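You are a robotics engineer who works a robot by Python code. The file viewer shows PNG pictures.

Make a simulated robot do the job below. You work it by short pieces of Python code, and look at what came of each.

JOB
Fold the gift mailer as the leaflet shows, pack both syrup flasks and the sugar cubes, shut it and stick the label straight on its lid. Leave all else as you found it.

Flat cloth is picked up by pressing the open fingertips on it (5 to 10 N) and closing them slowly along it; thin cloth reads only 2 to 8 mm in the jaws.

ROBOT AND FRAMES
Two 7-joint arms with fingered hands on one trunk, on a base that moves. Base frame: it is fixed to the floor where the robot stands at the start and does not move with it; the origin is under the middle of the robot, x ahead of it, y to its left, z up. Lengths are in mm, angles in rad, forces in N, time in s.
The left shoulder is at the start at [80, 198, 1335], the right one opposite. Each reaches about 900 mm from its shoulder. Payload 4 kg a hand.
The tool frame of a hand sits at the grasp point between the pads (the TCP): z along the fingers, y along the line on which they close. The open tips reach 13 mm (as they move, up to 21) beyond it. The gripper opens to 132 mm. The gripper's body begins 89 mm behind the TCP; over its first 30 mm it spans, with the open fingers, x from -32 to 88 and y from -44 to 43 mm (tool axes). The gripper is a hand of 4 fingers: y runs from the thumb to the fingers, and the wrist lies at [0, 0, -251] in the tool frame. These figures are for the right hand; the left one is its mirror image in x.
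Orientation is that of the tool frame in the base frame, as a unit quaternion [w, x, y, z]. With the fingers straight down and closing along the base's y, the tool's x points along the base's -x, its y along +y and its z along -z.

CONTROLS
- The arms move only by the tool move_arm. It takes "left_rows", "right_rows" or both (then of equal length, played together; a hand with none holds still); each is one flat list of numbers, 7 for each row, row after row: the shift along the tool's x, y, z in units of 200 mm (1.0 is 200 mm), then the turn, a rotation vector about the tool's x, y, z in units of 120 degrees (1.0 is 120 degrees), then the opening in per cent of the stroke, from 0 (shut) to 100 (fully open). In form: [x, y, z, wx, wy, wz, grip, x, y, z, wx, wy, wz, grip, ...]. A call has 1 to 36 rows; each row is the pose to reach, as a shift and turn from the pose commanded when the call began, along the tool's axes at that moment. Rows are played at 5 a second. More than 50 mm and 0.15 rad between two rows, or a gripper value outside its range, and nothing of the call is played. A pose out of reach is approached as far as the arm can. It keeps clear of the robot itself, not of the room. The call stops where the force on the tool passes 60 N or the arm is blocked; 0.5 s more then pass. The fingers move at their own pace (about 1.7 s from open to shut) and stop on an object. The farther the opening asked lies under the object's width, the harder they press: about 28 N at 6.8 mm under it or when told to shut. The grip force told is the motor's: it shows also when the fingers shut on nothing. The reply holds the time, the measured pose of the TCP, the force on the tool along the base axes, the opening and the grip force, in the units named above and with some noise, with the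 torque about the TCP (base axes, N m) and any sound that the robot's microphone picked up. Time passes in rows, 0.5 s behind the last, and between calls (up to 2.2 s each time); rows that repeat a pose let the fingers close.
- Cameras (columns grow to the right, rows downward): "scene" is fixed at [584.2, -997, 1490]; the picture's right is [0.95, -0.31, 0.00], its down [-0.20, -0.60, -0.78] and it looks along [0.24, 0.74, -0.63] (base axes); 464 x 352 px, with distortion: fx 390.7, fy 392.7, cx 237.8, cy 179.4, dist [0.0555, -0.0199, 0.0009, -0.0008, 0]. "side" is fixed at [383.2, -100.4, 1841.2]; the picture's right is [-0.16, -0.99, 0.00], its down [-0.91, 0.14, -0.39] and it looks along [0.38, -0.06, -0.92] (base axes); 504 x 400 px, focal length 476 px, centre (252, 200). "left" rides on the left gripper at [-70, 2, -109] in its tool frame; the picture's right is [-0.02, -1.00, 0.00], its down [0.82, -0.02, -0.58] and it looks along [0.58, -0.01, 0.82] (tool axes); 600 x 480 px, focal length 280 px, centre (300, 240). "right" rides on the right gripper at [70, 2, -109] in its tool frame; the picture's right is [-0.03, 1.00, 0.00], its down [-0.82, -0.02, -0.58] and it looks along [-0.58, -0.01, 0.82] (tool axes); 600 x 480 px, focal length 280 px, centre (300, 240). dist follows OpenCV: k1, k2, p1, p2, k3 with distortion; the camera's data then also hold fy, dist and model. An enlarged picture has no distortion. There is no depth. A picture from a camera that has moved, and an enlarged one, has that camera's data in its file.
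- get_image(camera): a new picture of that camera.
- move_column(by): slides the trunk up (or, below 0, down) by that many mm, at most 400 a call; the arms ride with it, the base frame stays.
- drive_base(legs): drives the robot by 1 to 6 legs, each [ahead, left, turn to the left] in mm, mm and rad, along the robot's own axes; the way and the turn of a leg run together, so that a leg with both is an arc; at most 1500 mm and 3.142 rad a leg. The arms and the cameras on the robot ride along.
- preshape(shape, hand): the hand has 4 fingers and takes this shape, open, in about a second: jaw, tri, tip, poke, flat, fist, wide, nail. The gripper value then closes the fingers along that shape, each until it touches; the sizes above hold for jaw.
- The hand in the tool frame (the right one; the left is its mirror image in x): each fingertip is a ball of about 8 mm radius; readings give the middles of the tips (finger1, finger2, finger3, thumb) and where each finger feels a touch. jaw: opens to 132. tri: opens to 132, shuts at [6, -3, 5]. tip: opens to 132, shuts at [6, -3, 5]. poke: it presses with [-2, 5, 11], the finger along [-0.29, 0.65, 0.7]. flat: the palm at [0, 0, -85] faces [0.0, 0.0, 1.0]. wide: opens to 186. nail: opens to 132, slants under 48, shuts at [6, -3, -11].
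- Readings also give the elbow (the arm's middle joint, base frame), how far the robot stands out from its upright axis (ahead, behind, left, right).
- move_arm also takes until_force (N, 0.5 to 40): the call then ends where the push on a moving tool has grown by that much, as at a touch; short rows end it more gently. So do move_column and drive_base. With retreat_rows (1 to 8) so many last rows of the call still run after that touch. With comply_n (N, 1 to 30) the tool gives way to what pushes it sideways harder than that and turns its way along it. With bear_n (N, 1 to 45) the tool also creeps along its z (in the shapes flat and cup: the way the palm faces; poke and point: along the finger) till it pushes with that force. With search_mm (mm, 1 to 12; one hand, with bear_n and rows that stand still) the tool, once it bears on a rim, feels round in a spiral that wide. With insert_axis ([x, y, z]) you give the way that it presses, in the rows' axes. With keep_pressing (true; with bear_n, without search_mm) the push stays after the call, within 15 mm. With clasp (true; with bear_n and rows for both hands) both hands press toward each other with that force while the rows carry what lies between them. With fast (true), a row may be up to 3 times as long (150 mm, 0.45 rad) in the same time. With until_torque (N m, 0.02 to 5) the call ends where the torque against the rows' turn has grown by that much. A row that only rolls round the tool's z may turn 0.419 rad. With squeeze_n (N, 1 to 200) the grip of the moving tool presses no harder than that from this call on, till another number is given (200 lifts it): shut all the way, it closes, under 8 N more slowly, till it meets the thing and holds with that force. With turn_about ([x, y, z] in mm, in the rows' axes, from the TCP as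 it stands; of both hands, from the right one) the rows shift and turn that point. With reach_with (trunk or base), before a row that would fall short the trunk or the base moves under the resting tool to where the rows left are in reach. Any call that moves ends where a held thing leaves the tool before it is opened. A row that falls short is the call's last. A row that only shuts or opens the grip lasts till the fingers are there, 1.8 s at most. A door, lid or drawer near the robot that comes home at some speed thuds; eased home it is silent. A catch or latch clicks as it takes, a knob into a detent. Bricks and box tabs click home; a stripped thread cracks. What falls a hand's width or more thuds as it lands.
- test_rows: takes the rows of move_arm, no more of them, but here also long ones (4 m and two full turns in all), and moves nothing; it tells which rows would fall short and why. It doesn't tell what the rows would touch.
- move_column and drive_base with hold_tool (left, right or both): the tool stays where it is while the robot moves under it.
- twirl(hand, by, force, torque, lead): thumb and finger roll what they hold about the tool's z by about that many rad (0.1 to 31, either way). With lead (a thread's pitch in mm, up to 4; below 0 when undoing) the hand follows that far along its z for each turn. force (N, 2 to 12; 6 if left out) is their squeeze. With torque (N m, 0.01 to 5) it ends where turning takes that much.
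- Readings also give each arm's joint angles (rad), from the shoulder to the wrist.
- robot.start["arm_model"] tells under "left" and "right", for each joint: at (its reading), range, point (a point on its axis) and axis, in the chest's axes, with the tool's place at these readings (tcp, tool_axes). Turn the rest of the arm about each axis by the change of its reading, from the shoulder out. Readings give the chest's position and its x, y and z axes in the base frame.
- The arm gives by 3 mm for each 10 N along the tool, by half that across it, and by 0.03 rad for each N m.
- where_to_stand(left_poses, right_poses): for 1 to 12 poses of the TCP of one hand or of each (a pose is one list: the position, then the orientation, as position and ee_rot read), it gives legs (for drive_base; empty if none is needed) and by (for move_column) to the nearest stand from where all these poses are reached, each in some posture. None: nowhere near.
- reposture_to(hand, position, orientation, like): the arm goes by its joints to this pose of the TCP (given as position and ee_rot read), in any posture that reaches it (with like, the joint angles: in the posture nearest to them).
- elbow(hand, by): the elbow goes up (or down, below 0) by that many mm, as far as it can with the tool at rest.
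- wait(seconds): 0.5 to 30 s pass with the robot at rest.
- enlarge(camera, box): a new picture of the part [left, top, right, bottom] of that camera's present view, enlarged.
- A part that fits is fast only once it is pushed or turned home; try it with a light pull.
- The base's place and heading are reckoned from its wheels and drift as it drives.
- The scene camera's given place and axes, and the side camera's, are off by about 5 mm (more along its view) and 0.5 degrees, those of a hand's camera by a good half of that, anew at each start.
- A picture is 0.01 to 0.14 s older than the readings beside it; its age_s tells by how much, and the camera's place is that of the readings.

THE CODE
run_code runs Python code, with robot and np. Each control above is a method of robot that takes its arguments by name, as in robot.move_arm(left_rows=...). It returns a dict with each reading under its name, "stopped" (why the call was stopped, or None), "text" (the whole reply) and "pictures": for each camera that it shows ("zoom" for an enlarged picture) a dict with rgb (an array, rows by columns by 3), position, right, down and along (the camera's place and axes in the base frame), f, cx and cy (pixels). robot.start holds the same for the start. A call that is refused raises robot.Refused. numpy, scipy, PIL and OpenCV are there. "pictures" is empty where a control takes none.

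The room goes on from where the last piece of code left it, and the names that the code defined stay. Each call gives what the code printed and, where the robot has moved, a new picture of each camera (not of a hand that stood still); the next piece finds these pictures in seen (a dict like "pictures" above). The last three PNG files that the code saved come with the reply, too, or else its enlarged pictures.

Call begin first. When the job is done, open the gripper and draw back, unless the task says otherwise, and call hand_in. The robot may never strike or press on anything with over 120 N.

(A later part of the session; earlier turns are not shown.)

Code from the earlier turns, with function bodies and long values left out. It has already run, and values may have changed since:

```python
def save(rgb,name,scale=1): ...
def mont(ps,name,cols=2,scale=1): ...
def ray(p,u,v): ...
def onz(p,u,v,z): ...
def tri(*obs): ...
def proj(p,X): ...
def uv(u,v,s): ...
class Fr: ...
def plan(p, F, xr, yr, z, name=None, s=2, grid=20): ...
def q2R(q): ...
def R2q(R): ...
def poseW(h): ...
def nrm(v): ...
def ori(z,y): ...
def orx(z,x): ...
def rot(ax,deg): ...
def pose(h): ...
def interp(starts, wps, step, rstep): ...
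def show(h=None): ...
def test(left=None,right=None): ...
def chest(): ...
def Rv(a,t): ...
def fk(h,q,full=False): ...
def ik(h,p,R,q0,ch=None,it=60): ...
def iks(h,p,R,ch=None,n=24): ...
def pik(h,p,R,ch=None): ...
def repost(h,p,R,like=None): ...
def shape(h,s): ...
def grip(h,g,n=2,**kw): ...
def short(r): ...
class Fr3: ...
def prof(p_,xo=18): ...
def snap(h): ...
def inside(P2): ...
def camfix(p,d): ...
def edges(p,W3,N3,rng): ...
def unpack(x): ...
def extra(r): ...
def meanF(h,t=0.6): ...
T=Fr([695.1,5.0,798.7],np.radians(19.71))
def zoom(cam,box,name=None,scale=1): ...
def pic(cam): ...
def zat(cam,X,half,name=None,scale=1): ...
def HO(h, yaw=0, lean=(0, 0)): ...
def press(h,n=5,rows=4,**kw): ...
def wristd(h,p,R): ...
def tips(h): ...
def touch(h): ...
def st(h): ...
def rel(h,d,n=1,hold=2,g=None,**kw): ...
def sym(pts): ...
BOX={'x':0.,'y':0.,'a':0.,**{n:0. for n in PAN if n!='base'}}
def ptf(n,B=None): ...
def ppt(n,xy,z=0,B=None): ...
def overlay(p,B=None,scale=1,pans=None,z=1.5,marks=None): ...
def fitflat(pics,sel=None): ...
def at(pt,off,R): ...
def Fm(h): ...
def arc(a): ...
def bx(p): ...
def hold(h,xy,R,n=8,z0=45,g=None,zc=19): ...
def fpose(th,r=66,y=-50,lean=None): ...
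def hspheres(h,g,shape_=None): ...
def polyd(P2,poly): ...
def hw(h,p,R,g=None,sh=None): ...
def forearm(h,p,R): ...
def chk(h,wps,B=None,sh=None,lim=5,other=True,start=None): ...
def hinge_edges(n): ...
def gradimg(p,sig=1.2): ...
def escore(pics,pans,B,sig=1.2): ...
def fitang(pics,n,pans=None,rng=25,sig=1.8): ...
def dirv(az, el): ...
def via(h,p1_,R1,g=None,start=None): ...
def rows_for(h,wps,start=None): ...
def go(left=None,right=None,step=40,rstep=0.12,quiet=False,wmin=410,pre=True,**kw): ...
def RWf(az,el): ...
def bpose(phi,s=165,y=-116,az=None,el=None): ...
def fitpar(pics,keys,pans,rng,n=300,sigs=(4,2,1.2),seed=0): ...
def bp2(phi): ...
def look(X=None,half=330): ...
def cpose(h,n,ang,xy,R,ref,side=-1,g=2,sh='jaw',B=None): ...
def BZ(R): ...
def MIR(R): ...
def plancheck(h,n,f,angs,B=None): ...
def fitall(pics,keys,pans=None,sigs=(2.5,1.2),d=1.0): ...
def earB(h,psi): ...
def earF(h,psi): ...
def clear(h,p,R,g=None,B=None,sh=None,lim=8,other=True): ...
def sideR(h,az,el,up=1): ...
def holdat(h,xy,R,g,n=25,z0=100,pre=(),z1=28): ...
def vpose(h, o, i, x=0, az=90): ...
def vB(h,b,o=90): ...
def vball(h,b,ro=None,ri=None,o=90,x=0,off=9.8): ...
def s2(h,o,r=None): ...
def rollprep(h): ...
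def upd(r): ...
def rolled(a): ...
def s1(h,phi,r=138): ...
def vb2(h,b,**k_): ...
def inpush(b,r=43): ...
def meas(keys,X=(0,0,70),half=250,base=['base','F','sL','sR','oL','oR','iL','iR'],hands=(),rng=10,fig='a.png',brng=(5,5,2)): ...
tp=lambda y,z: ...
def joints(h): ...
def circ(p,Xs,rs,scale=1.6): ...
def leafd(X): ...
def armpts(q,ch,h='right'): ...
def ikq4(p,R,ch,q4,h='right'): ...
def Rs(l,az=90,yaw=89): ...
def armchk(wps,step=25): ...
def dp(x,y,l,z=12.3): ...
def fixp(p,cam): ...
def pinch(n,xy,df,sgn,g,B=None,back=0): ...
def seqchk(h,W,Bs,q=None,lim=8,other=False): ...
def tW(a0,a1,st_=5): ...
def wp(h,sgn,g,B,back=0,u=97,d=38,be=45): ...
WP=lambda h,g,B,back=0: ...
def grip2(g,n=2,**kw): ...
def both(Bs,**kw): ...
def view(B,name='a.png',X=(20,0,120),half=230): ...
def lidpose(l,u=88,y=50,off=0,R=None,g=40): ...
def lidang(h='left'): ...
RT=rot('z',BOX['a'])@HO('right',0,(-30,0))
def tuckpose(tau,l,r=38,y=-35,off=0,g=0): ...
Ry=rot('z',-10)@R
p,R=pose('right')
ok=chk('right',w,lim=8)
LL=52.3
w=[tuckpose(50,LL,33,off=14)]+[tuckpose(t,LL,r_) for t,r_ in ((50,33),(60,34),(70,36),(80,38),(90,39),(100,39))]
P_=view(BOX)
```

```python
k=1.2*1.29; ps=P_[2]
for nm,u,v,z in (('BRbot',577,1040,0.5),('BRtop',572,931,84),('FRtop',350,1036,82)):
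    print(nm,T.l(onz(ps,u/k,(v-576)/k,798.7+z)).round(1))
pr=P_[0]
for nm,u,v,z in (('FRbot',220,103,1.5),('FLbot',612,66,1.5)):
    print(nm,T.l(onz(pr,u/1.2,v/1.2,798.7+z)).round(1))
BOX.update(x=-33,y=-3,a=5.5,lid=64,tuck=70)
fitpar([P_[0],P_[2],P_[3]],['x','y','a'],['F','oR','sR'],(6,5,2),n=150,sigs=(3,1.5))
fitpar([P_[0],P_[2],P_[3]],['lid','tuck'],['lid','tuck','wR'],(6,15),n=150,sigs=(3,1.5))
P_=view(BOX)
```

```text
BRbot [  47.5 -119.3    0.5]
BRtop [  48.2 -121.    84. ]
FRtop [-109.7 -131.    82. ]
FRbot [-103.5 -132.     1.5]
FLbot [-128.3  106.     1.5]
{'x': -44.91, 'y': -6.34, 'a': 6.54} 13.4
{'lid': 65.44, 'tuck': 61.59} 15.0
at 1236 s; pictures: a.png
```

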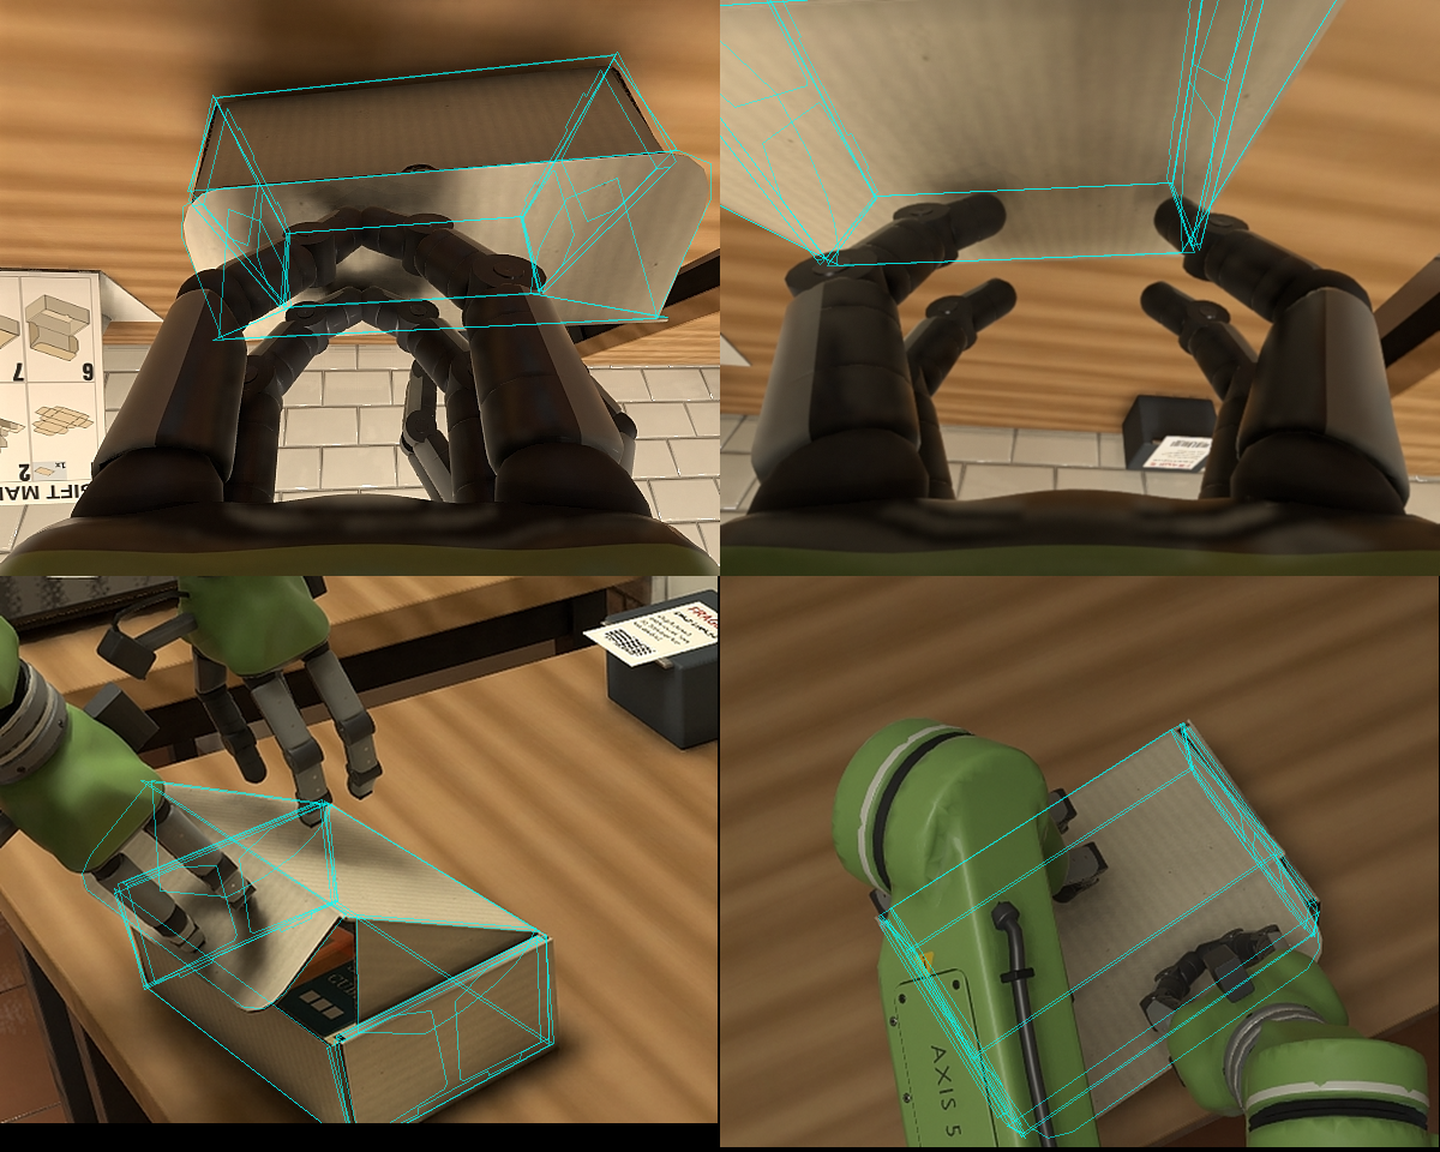

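```python
p,R=pose('right')
go(right=[(p+[-6,0,12],R),(p+[-14,0,30],R),(p+[-16,0,62],R)],step=4); show('left')
p,R=pose('left')
go(left=[(p+[12,0,10],R),(p+[40,0,22],R)],step=3)
p,R=pose('right'); go(right=[(np.array([-120,-70,222.]),R),(np.array([-70,-200,215.]),R)],quiet=True)
BOX.update(x=-42,a=6,lid=48,tuck=51)
P_=[zat('side',bx((0,0,90)),220),zat('scene',bx((0,0,90)),220),pic('right')]
fitpar(P_,['lid','tuck'],['lid','tuck','wR'],(14,6),n=150,sigs=(3,1.5))
mont([overlay(P_[0],scale=1.19),overlay(P_[1],scale=1.29),overlay(P_[2])],'a.png',3)
```

```text
R [-150.1  -45.2  203.1] z [0.5, 0.02, -0.86] y [-0.03, 1.0, 0.0] F [-1.1  0.1 -0.2] w 0.0 gf 20.1 q [-0.45, -0.32, 1.22, 1.31, 0.54, -2.13, -0.52]
L [-21.6  44.1 154.8] z [0.17, 0.01, -0.99] y [0.04, -1.0, -0.0] F [ 1.  -1.2  0.6] w 52.8 gf 0.1 q [-0.25, 0.51, 0.94, 0.34, 0.6, -1.99, -0.61]
L [ 18.6  45.2 175.6] z [0.17, 0.01, -0.99] y [0.04, -1.0, -0.01] F [-0.9 -0.  -0.4] w 52.6 gf 0.0 q [-0.24, 0.8, 0.68, 0.28, 0.58, -1.95, -0.64]
{'lid': 56.35, 'tuck': 48.32} 18.7
at 1246 s; pictures: scene, right, left, side, a.png
```

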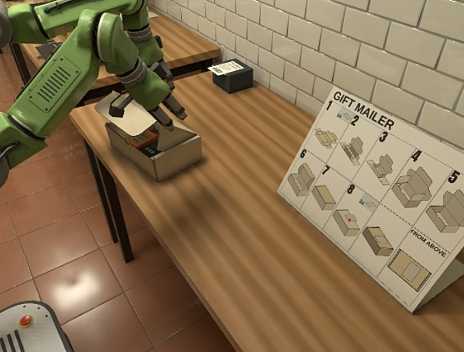

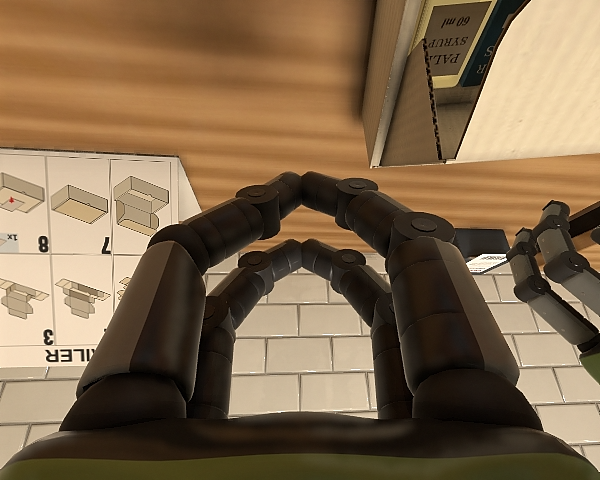

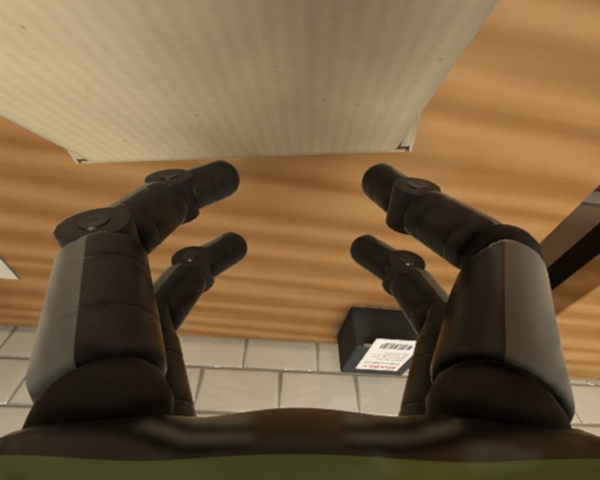

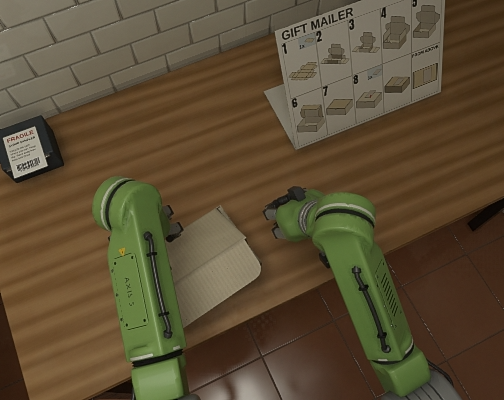

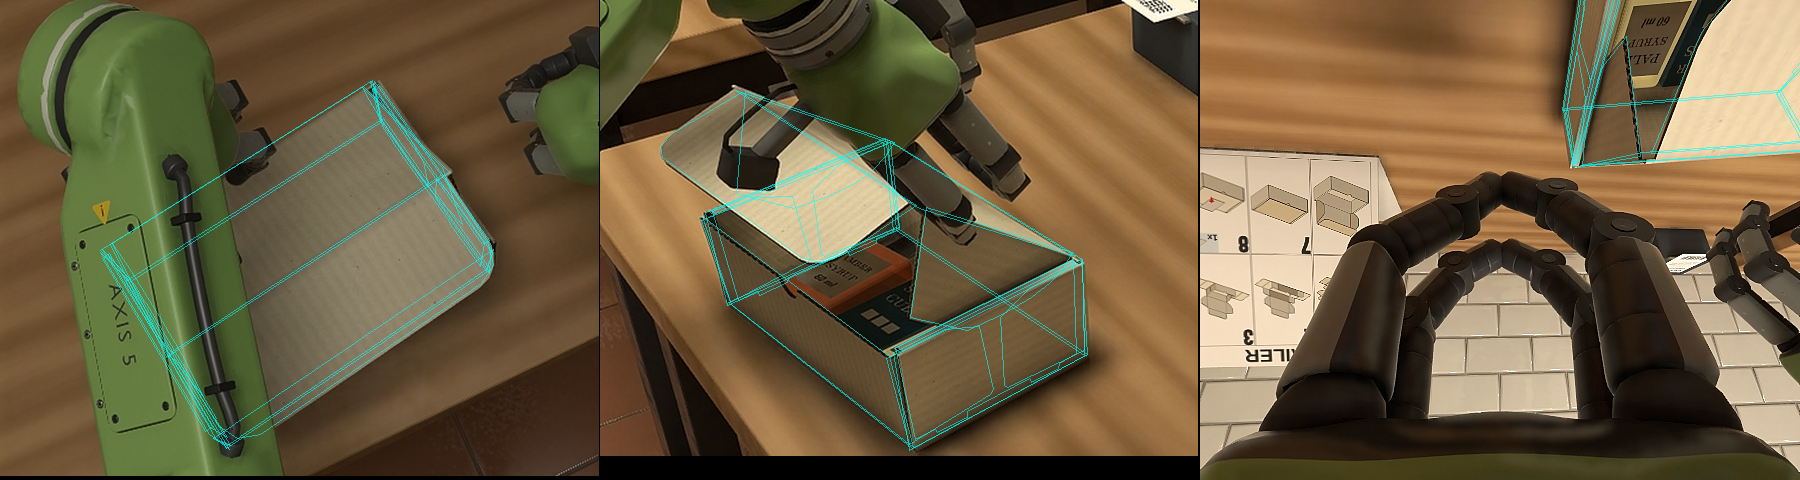

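```python
r=upd(robot.drive_base(legs=[[70,0,0]])); extra(r); show(); print(chest()[0])
def Vpose(tau,l,rA=50,y=-22,off=0,sgn=1,phi=None,g=40):
    B=dict(BOX,lid=l,tuck=tau); Rl_,t=ptf('lid',B); u=Rl_[:,0]; n=-Rl_[:,2]
    A=ppt('tuck',(305.7+rA,y),-(9.5+off),B)
    ph=np.radians(60 if phi is None else phi); ab=u*np.cos(ph)-n*np.sin(ph)      # from B to A
    z=-(u*np.sin(ph)+n*np.cos(ph)); R=ori(z,sgn*ab); hw_=(1.32*g-0.5)/2+8
    return (A-ab*hw_-5*z,R,g)
def stop(lx=-8,ly=12,y=40,z=52,g=85,off=0,yaw=0):
    R=rot('z',BOX['a'])@HO('left',yaw,(lx,ly)); return (at(bx((76.5+3.2+8+off+(z-2)*0.05,y,z)),(-18 if yaw==0 else 18,0,5),R),R,g)
for yaw in (0,180):
  for lx in (0,-8):
    s_=stop(lx,12,yaw=yaw); print(yaw,lx,s_[0].round(),round(wristd('left',*s_[:2])),np.linalg.norm(s_[0]-251*s_[1][:,2]-joints('left')[1]).round(),clear('left',*s_,lim=20,other=Vpose(70,56)))
seq=[(48,56.3,57,15),(48,56.3,57,0),(75,56.3,54,0),(100,56.3,50,0),(100,64,50,0),(100,71,50,0)]
Bs=[dict(BOX,tuck=t,lid=l) for t,l,_,_ in seq]
for sgn in (1,-1):
    W=[Vpose(t,l,r_,off=o,sgn=sgn) for t,l,r_,o in seq]
    for q,m in [x for x in iks('right',W[0][0],W[0][1],n=14) if x[0][5]<0]: print(sgn); seqchk('right',W,Bs,q,lim=12,other=stop())
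```

```text
L [ 90.2  43.3 176.4] z [0.16, 0.01, -0.99] y [0.04, -1.0, -0.0] F [-0.1  0.3 -0.1] w 52.6 gf 0.0 q [-0.24, 0.81, 0.69, 0.27, 0.59, -1.96, -0.64]
R [   1.9 -200.6  217.4] z [0.5, 0.02, -0.87] y [-0.04, 1.0, 0.0] F [-0.8  1.1  0.4] w 0.0 gf 20.3 q [-0.02, -0.1, 1.18, 1.14, 0.74, -2.09, -0.89]
[-613.4   -6.3  496.3]
0 0 [61. 46. 57.] 650 625.0 {'B': (-2, 'mid+'), 'lid': (-2, 'mid+'), 'eBL': (3, 'mid-'), 'wL': (1, 'prox-'), 'oL': (6, 'mid-'), 'sL': (6, 'prox-'), 'iL': (6, 'prox-')}
0 -8 [60. 46. 59.] 622 592.0 {'B': (-6, 'mid-'), 'lid': (-6, 'mid-'), 'eBL': (1, 'mid-'), 'wL': (-5, 'prox-'), 'oL': (3, 'prox-'), 'sL': (1, 'prox-'), 'iL': (1, 'prox-')}
180 0 [61. 46. 57.] 650 625.0 {'B': (-2, 'mid-'), 'lid': (-2, 'mid-'), 'eBL': (3, 'mid+'), 'wL': (1, 'prox+'), 'oL': (6, 'mid+'), 'sL': (6, 'prox+'), 'iL': (6, 'prox+')}
180 -8 [60. 46. 59.] 622 592.0 {'B': (-6, 'mid+'), 'lid': (-6, 'mid+'), 'eBL': (1, 'mid+'), 'wL': (-5, 'prox+'), 'oL': (3, 'prox+'), 'sL': (1, 'prox+'), 'iL': (1, 'prox+')}
1
[-109.  -35.  202.] z [ 0.4  0.  -0.9] x [ 0.1 -1.   0. ] {} 448 [-0.5, -0.3, 1.2, 1.3, 0.8, -2.4, -2.0] 0.42 
[-106.  -35.  187.] z [ 0.4  0.  -0.9] x [ 0.1 -1.   0. ] {'tuck': (0, 'dist+')} 454 [-0.5, -0.3, 1.2, 1.3, 0.7, -2.3, -2.0] 0.46 
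[-96. -34. 163.] z [ 0.4  0.  -0.9] x [ 0.1 -1.   0. ] {'lid': (0, 'dist-'), 'tuck': (0, 'dist+')} 468 [-0.5, -0.3, 1.1, 1.3, 0.7, -2.2, -2.1] 0.52 
[-79. -32. 149.] z [ 0.4  0.  -0.9] x [ 0.1 -1.   0. ] {'lid': (-1, 'dist-'), 'tuck': (0, 'dist+')} 488 [-0.4, -0.2, 1.1, 1.2, 0.6, -2.1, -2.1] 0.56 
[-87. -33. 132.] z [ 0.5  0.1 -0.9] x [ 0.1 -1.   0. ] {'lid': (-1, 'dist-'), 'tuck': (0, 'dist+')} 465 [-0.5, -0.3, 1.0, 1.5, 0.4, -1.9, -2.2] 0.7 
[-92. -34. 116.] z [ 0.6  0.1 -0.8] x [ 0.1 -1.   0. ] {'F': (0, 'dist+'), 'lid': (-1, 'dist-'), 'tuck': (0, 'dist+')} 454 [-0.5, -0.3, 0.8, 1.6, 0.3, -1.7, -2.3] 0.73 
-1
[-109.  -35.  202.] z [ 0.4  0.  -0.9] x [-0.1  1.  -0. ] {'other': (28, 'cam', 'arm')} 448 [-0.5, -0.3, 1.3, 1.3, 0.8, -2.4, 1.2] 0.4 
[-106.  -35.  187.] z [ 0.4  0.  -0.9] x [-0.1  1.  -0. ] {'tuck': (0, 'dist-'), 'other': (27, 'cam', 'arm')} 454 [-0.5, -0.3, 1.2, 1.3, 0.7, -2.3, 1.1] 0.43 
[-96. -34. 163.] z [ 0.4  0.  -0.9] x [-0.1  1.  -0. ] {'lid': (0, 'dist+'), 'tuck': (0, 'dist-'), 'other': (30, 'cam', 'arm')} 468 [-0.5, -0.3, 1.2, 1.3, 0.6, -2.2, 1.1] 0.48 
[-79. -32. 149.] z [ 0.4  0.  -0.9] x [-0.1  1.  -0. ] {'lid': (-1, 'dist+'), 'tuck': (0, 'dist-')} 488 [-0.4, -0.2, 1.1, 1.2, 0.6, -2.1, 1.0] 0.51 
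[-87. -33. 132.] z [ 0.5  0.1 -0.9] x [-0.1  1.   0. ] {'lid': (-1, 'dist+'), 'tuck': (0, 'dist-')} 465 [-0.5, -0.3, 1.0, 1.4, 0.4, -1.9, 0.9] 0.63 
[-92. -34. 116.] z [ 0.6  0.1 -0.8] x [-0.1  1.  -0. ] {'F': (0, 'dist-'), 'lid': (-1, 'dist+'), 'tuck': (0, 'dist-')} 454 [-0.5, -0.4, 0.9, 1.6, 0.3, -1.7, 0.9] 0.76
at 1248 s; pictures: scene, right, left, side
```

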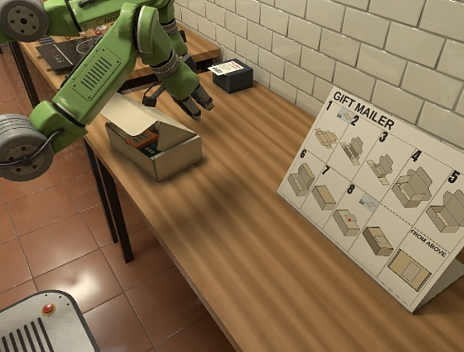

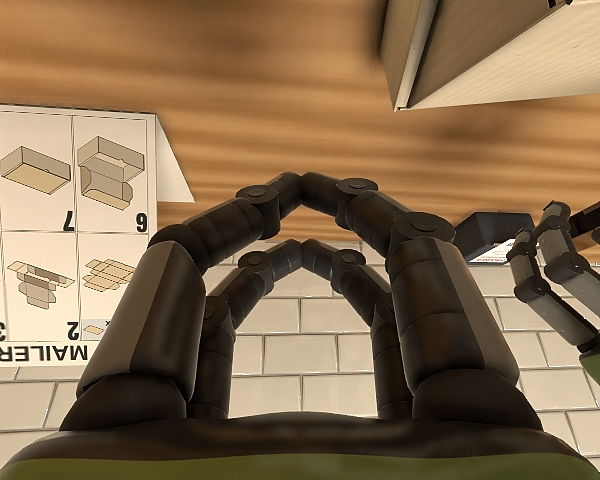

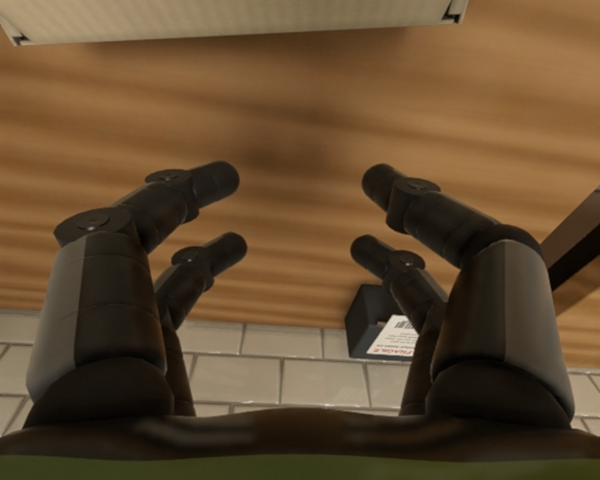

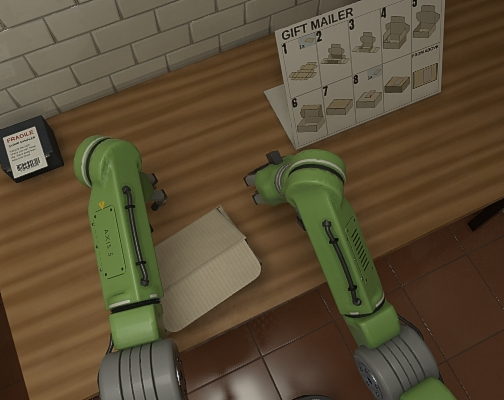

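```python
SP=lambda off,z=54: stop(-3,10,y=38,z=z,off=off)
w=[(SP(22,150)[0],SP(0)[1],85),SP(20)]
chk('left',w,lim=10); go(left=w,step=20,quiet=True)
print([(o,clear('left',*SP(o),lim=3)) for o in (6,4,2)])
go(left=SP(2),step=2,until_force=3); print(touch('left'))
pre=Vpose(48,56.3,57,off=22)
w=via('right',(-30,-190,215),pre[1],40)+[(np.array([-85,-110,220.]),pre[1],40),pre]
chk('right',w,lim=12); print([round(wristd('right',a_,b_)) for a_,b_,_ in w])
go(right=w,step=25)
P_=view(BOX,X=(0,0,90),half=200)
```

```text
[(6, {'B': (3, 'mid-'), 'lid': (3, 'mid-')}), (4, {'B': (1, 'mid-'), 'lid': (1, 'mid-')}), (2, {'B': (-1, 'mid-'), 'lid': (-1, 'mid-'), 'wL': (2, 'mid-')})]
L [63.8 44.7 61.9] z [0.07, -0.17, -0.98] y [0.1, -0.98, 0.18] F [-0.7  0.2 -0.1] w 111.8 gf 0.0 q [-0.16, 0.72, 0.53, 0.32, 0.7, -1.77, -0.75]
None
  seg 5 {} wd 408
[417, 416, 415, 414, 413, 429, 446]
Traceback (most recent call last):
  File "code176", line 9, in <module>
    go(right=w,step=25)
    ~~^^^^^^^^^^^^^^^^^
  File "code43", line 22, in go
    if min(d)<min(wmin,d0-3): raise RuntimeError(f'{h} wrist too near {min(d):.0f}')
                              ^^^^^^^^^^^^^^^^^^^^^^^^^^^^^^^^^^^^^^^^^^^^^^^^^^^^^^
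RuntimeError: right wrist too near 410
at 1252 s; pictures: scene, left, side
```

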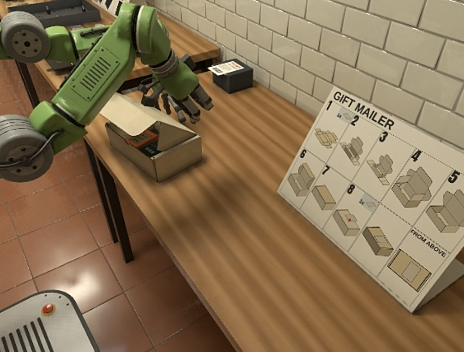

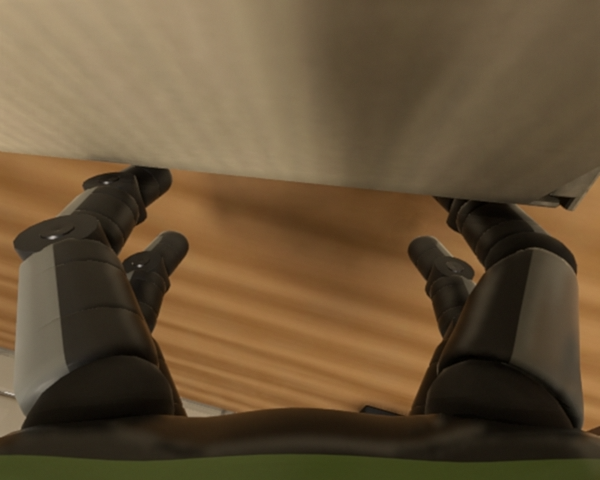

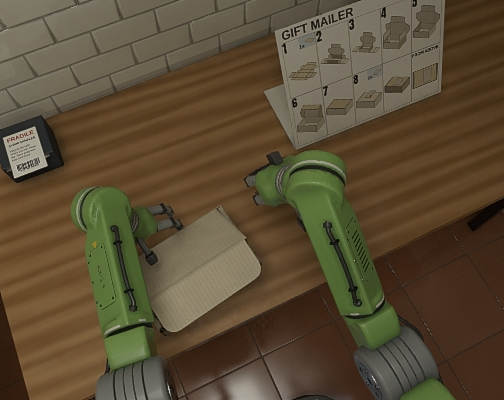

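```python
go(left=SP(-1),step=1,until_force=3); print(touch('left'))
go(right=w,step=25,wmin=400)
P_=view(BOX,X=(0,0,90),half=200)
```

```text
L [60.3 44.4 59.2] z [0.06, -0.16, -0.98] y [0.1, -0.98, 0.17] F [1.9 0.7 0.1] w 111.8 gf 0.1 q [-0.16, 0.71, 0.54, 0.31, 0.7, -1.78, -0.75]
[[-27.2, 67.1, -14.0], None, None, [-27.4, -62.6, -35.7]]
R [-110.4  -36.1  209.3] z [0.4, 0.04, -0.92] y [-0.91, -0.1, -0.4] F [0.1 1.2 0.1] w 51.7 gf 0.1 q [-0.47, -0.25, 1.23, 1.33, 0.83, -2.48, -1.9]
at 1259 s; pictures: scene, right, left, side, a.png
```

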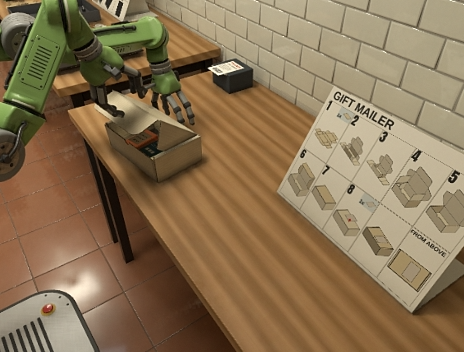

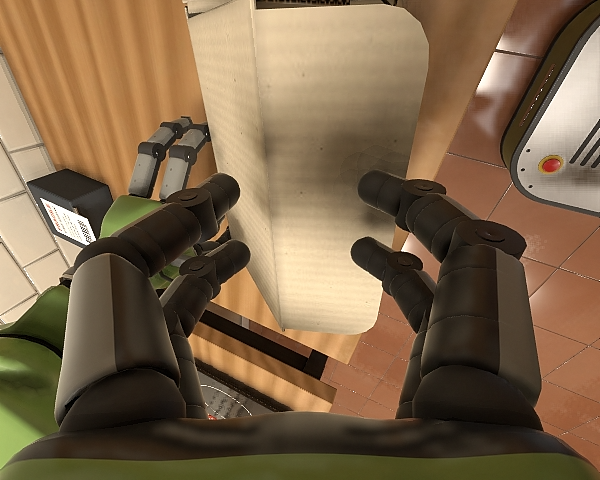

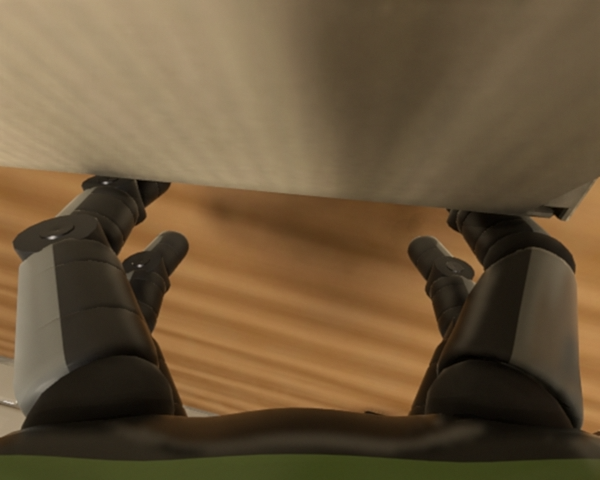

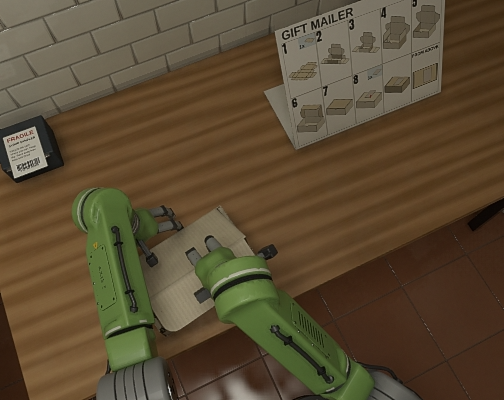

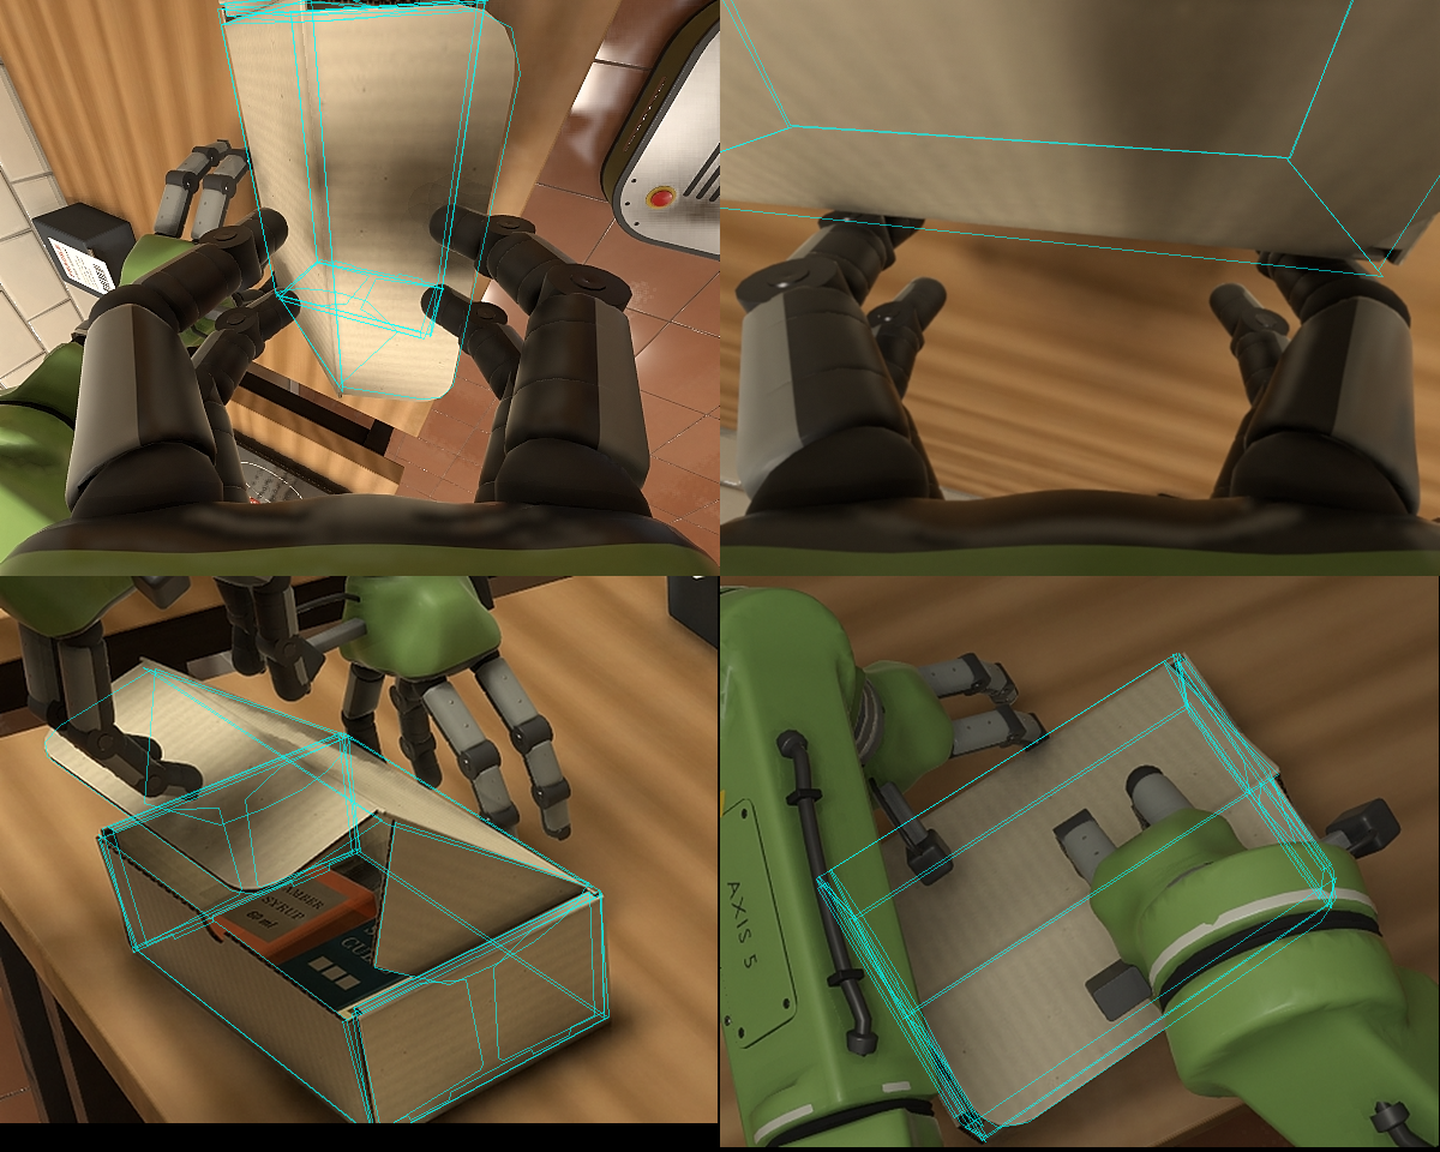

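```python
BOX.update(lid=55.5)
w=[Vpose(48,55.5,61,off=5)]+[Vpose(t,55.5,r_) for t,r_ in ((48,61),(58,59.5),(68,58),(78,56.5))]
go(right=w,step=3,until_force=12,wmin=400); show('left'); print(touch('right'))
BOX['tuck']=78
P_=view(BOX,X=(0,0,90),half=200)
```

```text
R [-94.5 -32.9 160.1] z [0.37, 0.04, -0.93] y [-0.92, -0.1, -0.38] F [-2.5 -0.3  1.6] w 52.4 gf 0.1 q [-0.45, -0.2, 1.07, 1.33, 0.72, -2.32, -2.02]
L [59.9 44.6 59.3] z [0.06, -0.16, -0.98] y [0.09, -0.98, 0.17] F [1.  0.2 0.7] w 111.3 gf 0.0 q [-0.16, 0.71, 0.55, 0.31, 0.71, -1.78, -0.74]
[[16.5, 35.8, 14.9], [-19.9, 33.6, 13.8], None, None]
at 1263 s; pictures: scene, right, side, a.png
```

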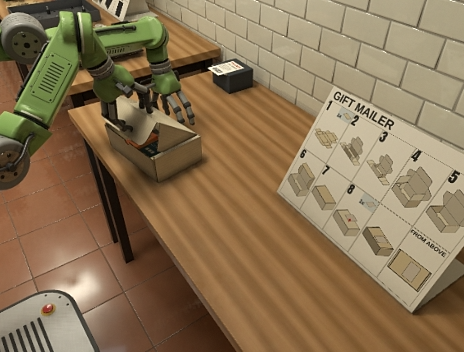

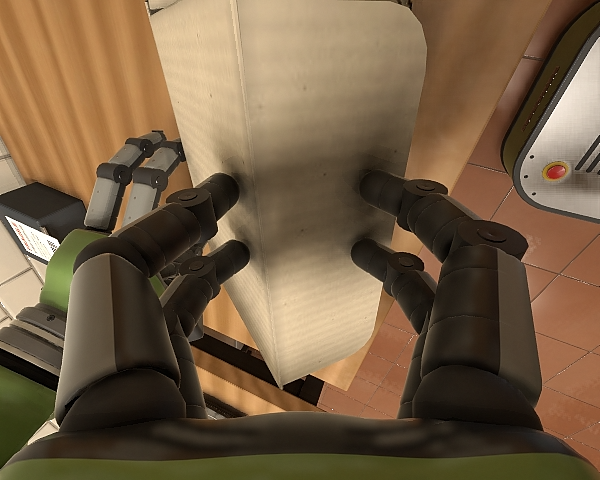

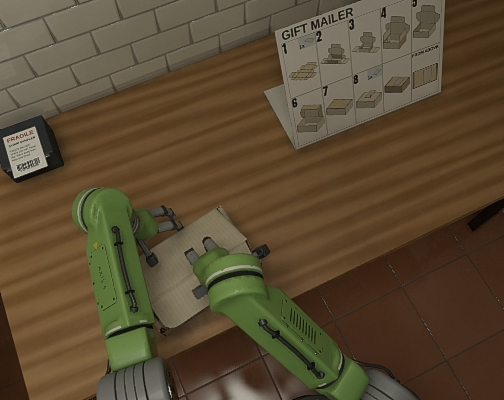

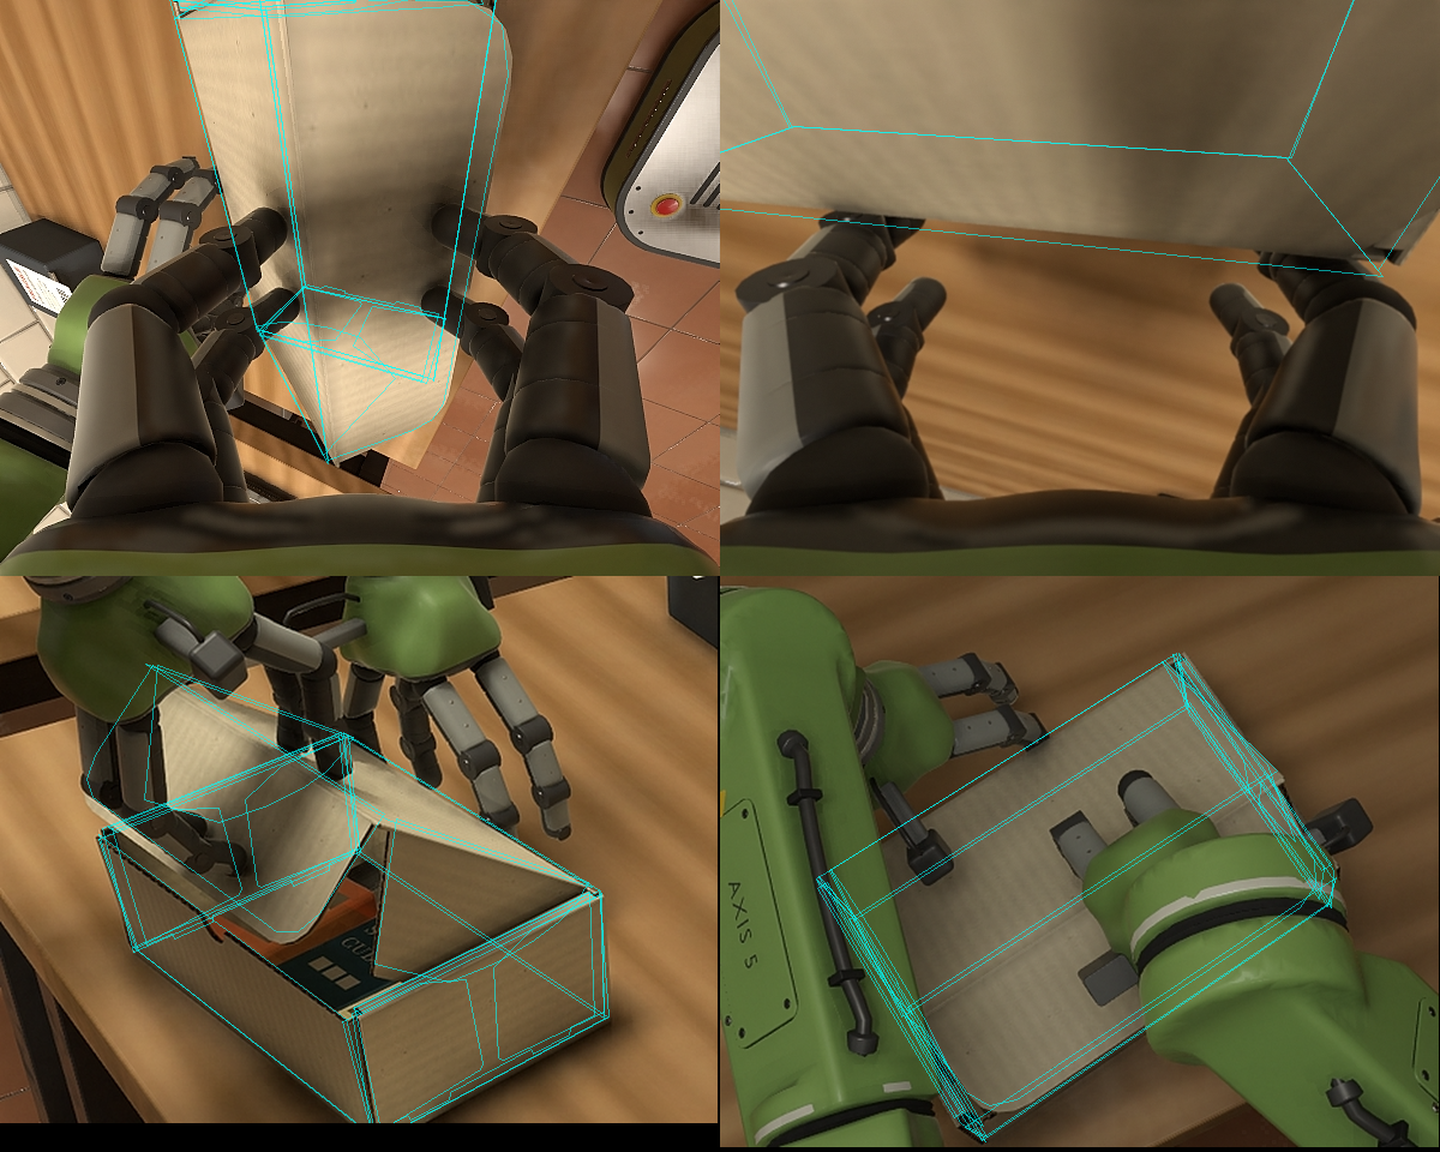

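```python
w=[Vpose(t,56,r_,phi=f_) for t,r_,f_ in ((85,55,62),(93,54,65),(102,53,68))]
go(right=w,step=3,until_force=12,wmin=400); show('left'); print(touch('right'))
BOX.update(tuck=100,lid=57)
P_=[zat('scene',bx((-40,-60,100)),130),zat('side',bx((0,0,90)),200),pic('right')]
fitpar(P_,['lid','tuck'],['lid','tuck','wR'],(4,8),n=100,sigs=(3,1.5))
mont([overlay(P_[0],scale=2),overlay(P_[2],scale=1.45)],'a.png',2)
print(ppt('tuck',(380.8,0),-1.5).round(), ppt('F',(-156.7,0),1.5).round())
```

```text
R [-84.2 -32.7 152. ] z [0.51, 0.06, -0.86] y [-0.85, -0.09, -0.51] F [-3.1 -0.5  1.1] w 52.3 gf 0.0 q [-0.47, -0.24, 0.94, 1.49, 0.52, -2.06, -2.17]
L [60.  44.9 59.5] z [0.06, -0.17, -0.98] y [0.09, -0.98, 0.17] F [ 2.   0.1 -0.1] w 112.4 gf 0.1 q [-0.16, 0.72, 0.55, 0.31, 0.71, -1.78, -0.74]
[[16.9, 34.1, 14.0], [-20.0, 32.8, 12.7], None, None]
{'lid': 58.43, 'tuck': 97.23} 14.2
[-119.  -14.  101.] [-123.  -15.   82.]
at 1265 s; pictures: scene, right, side, a.png
```

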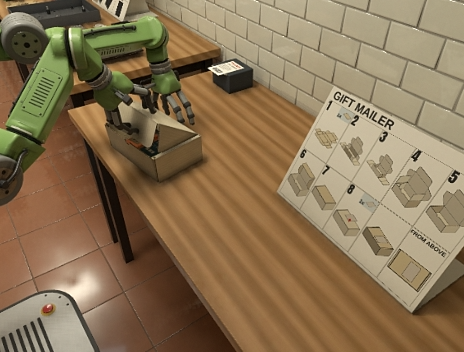

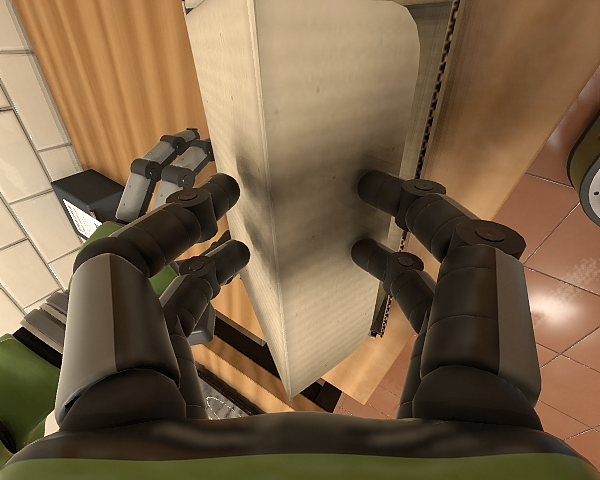

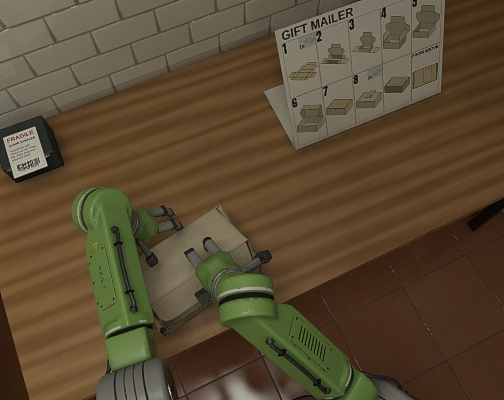

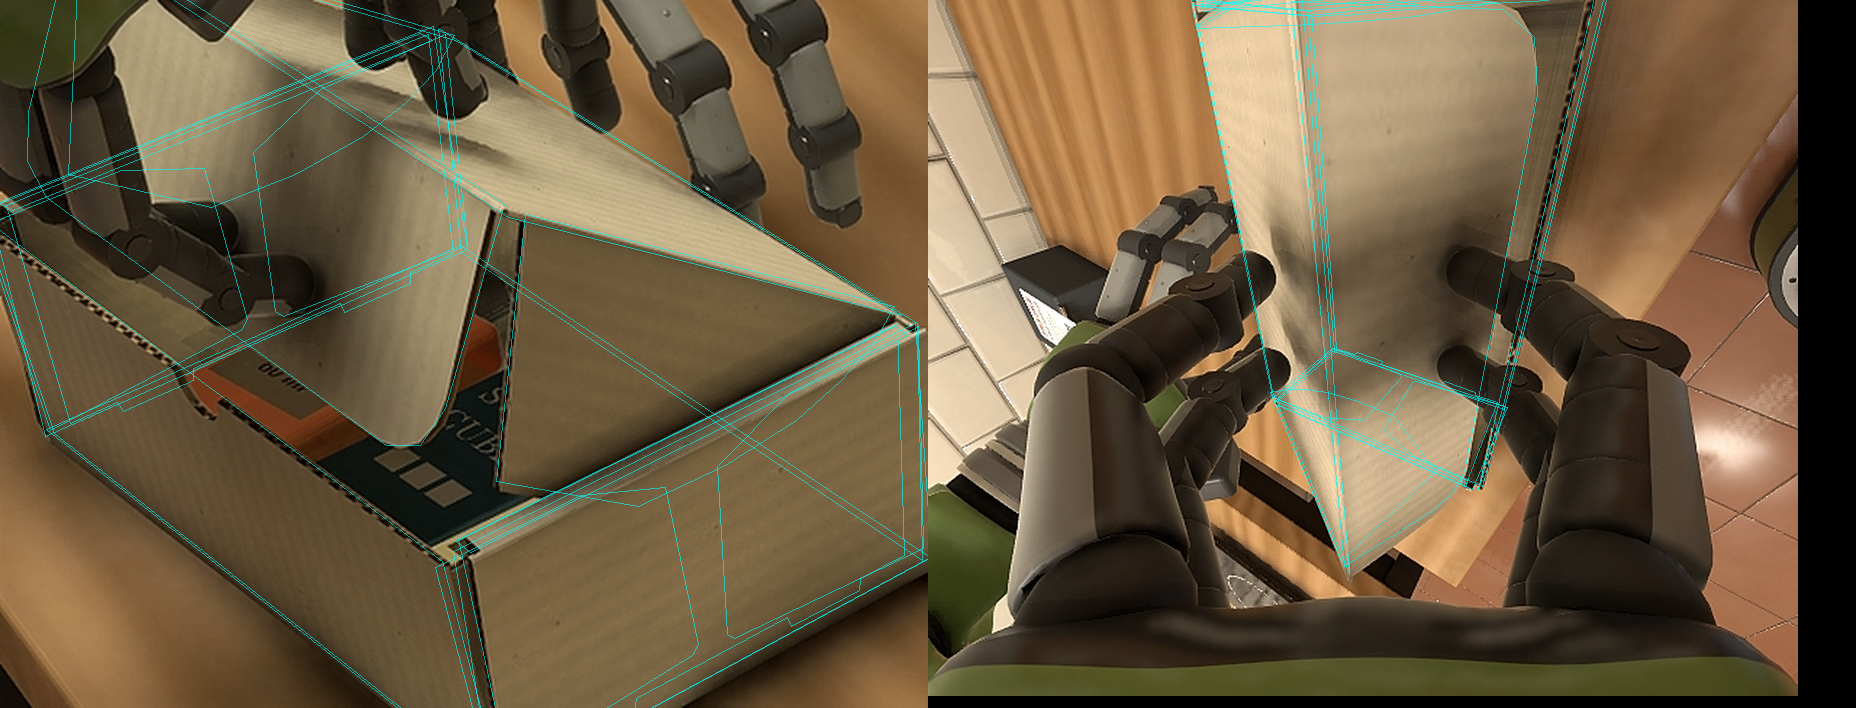

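```python
BOX['F']=87
print(Vpose(102,56,53,phi=68)[0],Vpose(97.2,58.4,48,phi=68)[0],pose('right')[0])
w=[Vpose(101,58.4,48,phi=66),Vpose(105,58.4,48,phi=64),Vpose(105,61,48,phi=64),Vpose(105,63.5,48,phi=64)]
go(right=w,step=2.5,until_force=10,wmin=400); show('left'); print(touch('right'))
BOX.update(tuck=103,lid=63.5)
P_=[zat('scene',bx((-40,-60,100)),130),zat('side',bx((0,0,90)),200),pic('right')]
fitpar(P_,['lid','tuck'],['lid','tuck','wR'],(3,6),n=100,sigs=(3,1.5))
mont([overlay(P_[0],scale=2),overlay(P_[2],scale=1.45)],'a.png',2)
print(ppt('tuck',(380.8,0),-1.5).round(), ppt('F',(-156.7,0),1.5).round())
```

```text
[-81.2 -32.6 149.6] [-85.3 -33.  151.5] [-84.2 -32.7 152. ]
R [-80.6 -34.  134.2] z [0.57, 0.06, -0.82] y [-0.82, -0.09, -0.57] F [-3.6  0.4  2. ] w 52.1 gf 0.1 q [-0.48, -0.28, 0.87, 1.56, 0.41, -1.9, -2.24]
L [60.  44.8 59.2] z [0.06, -0.17, -0.98] y [0.09, -0.98, 0.17] F [ 2.4  0.4 -0.8] w 112.0 gf 0.1 q [-0.16, 0.72, 0.54, 0.31, 0.71, -1.78, -0.74]
[[17.6, 29.9, 8.8], [-19.1, 30.3, 10.0], None, None]
{'lid': 65.64, 'tuck': 107.21} 11.9
[-107.  -13.   77.] [-121.  -15.   82.]
at 1267 s; pictures: scene, right, side, a.png
```

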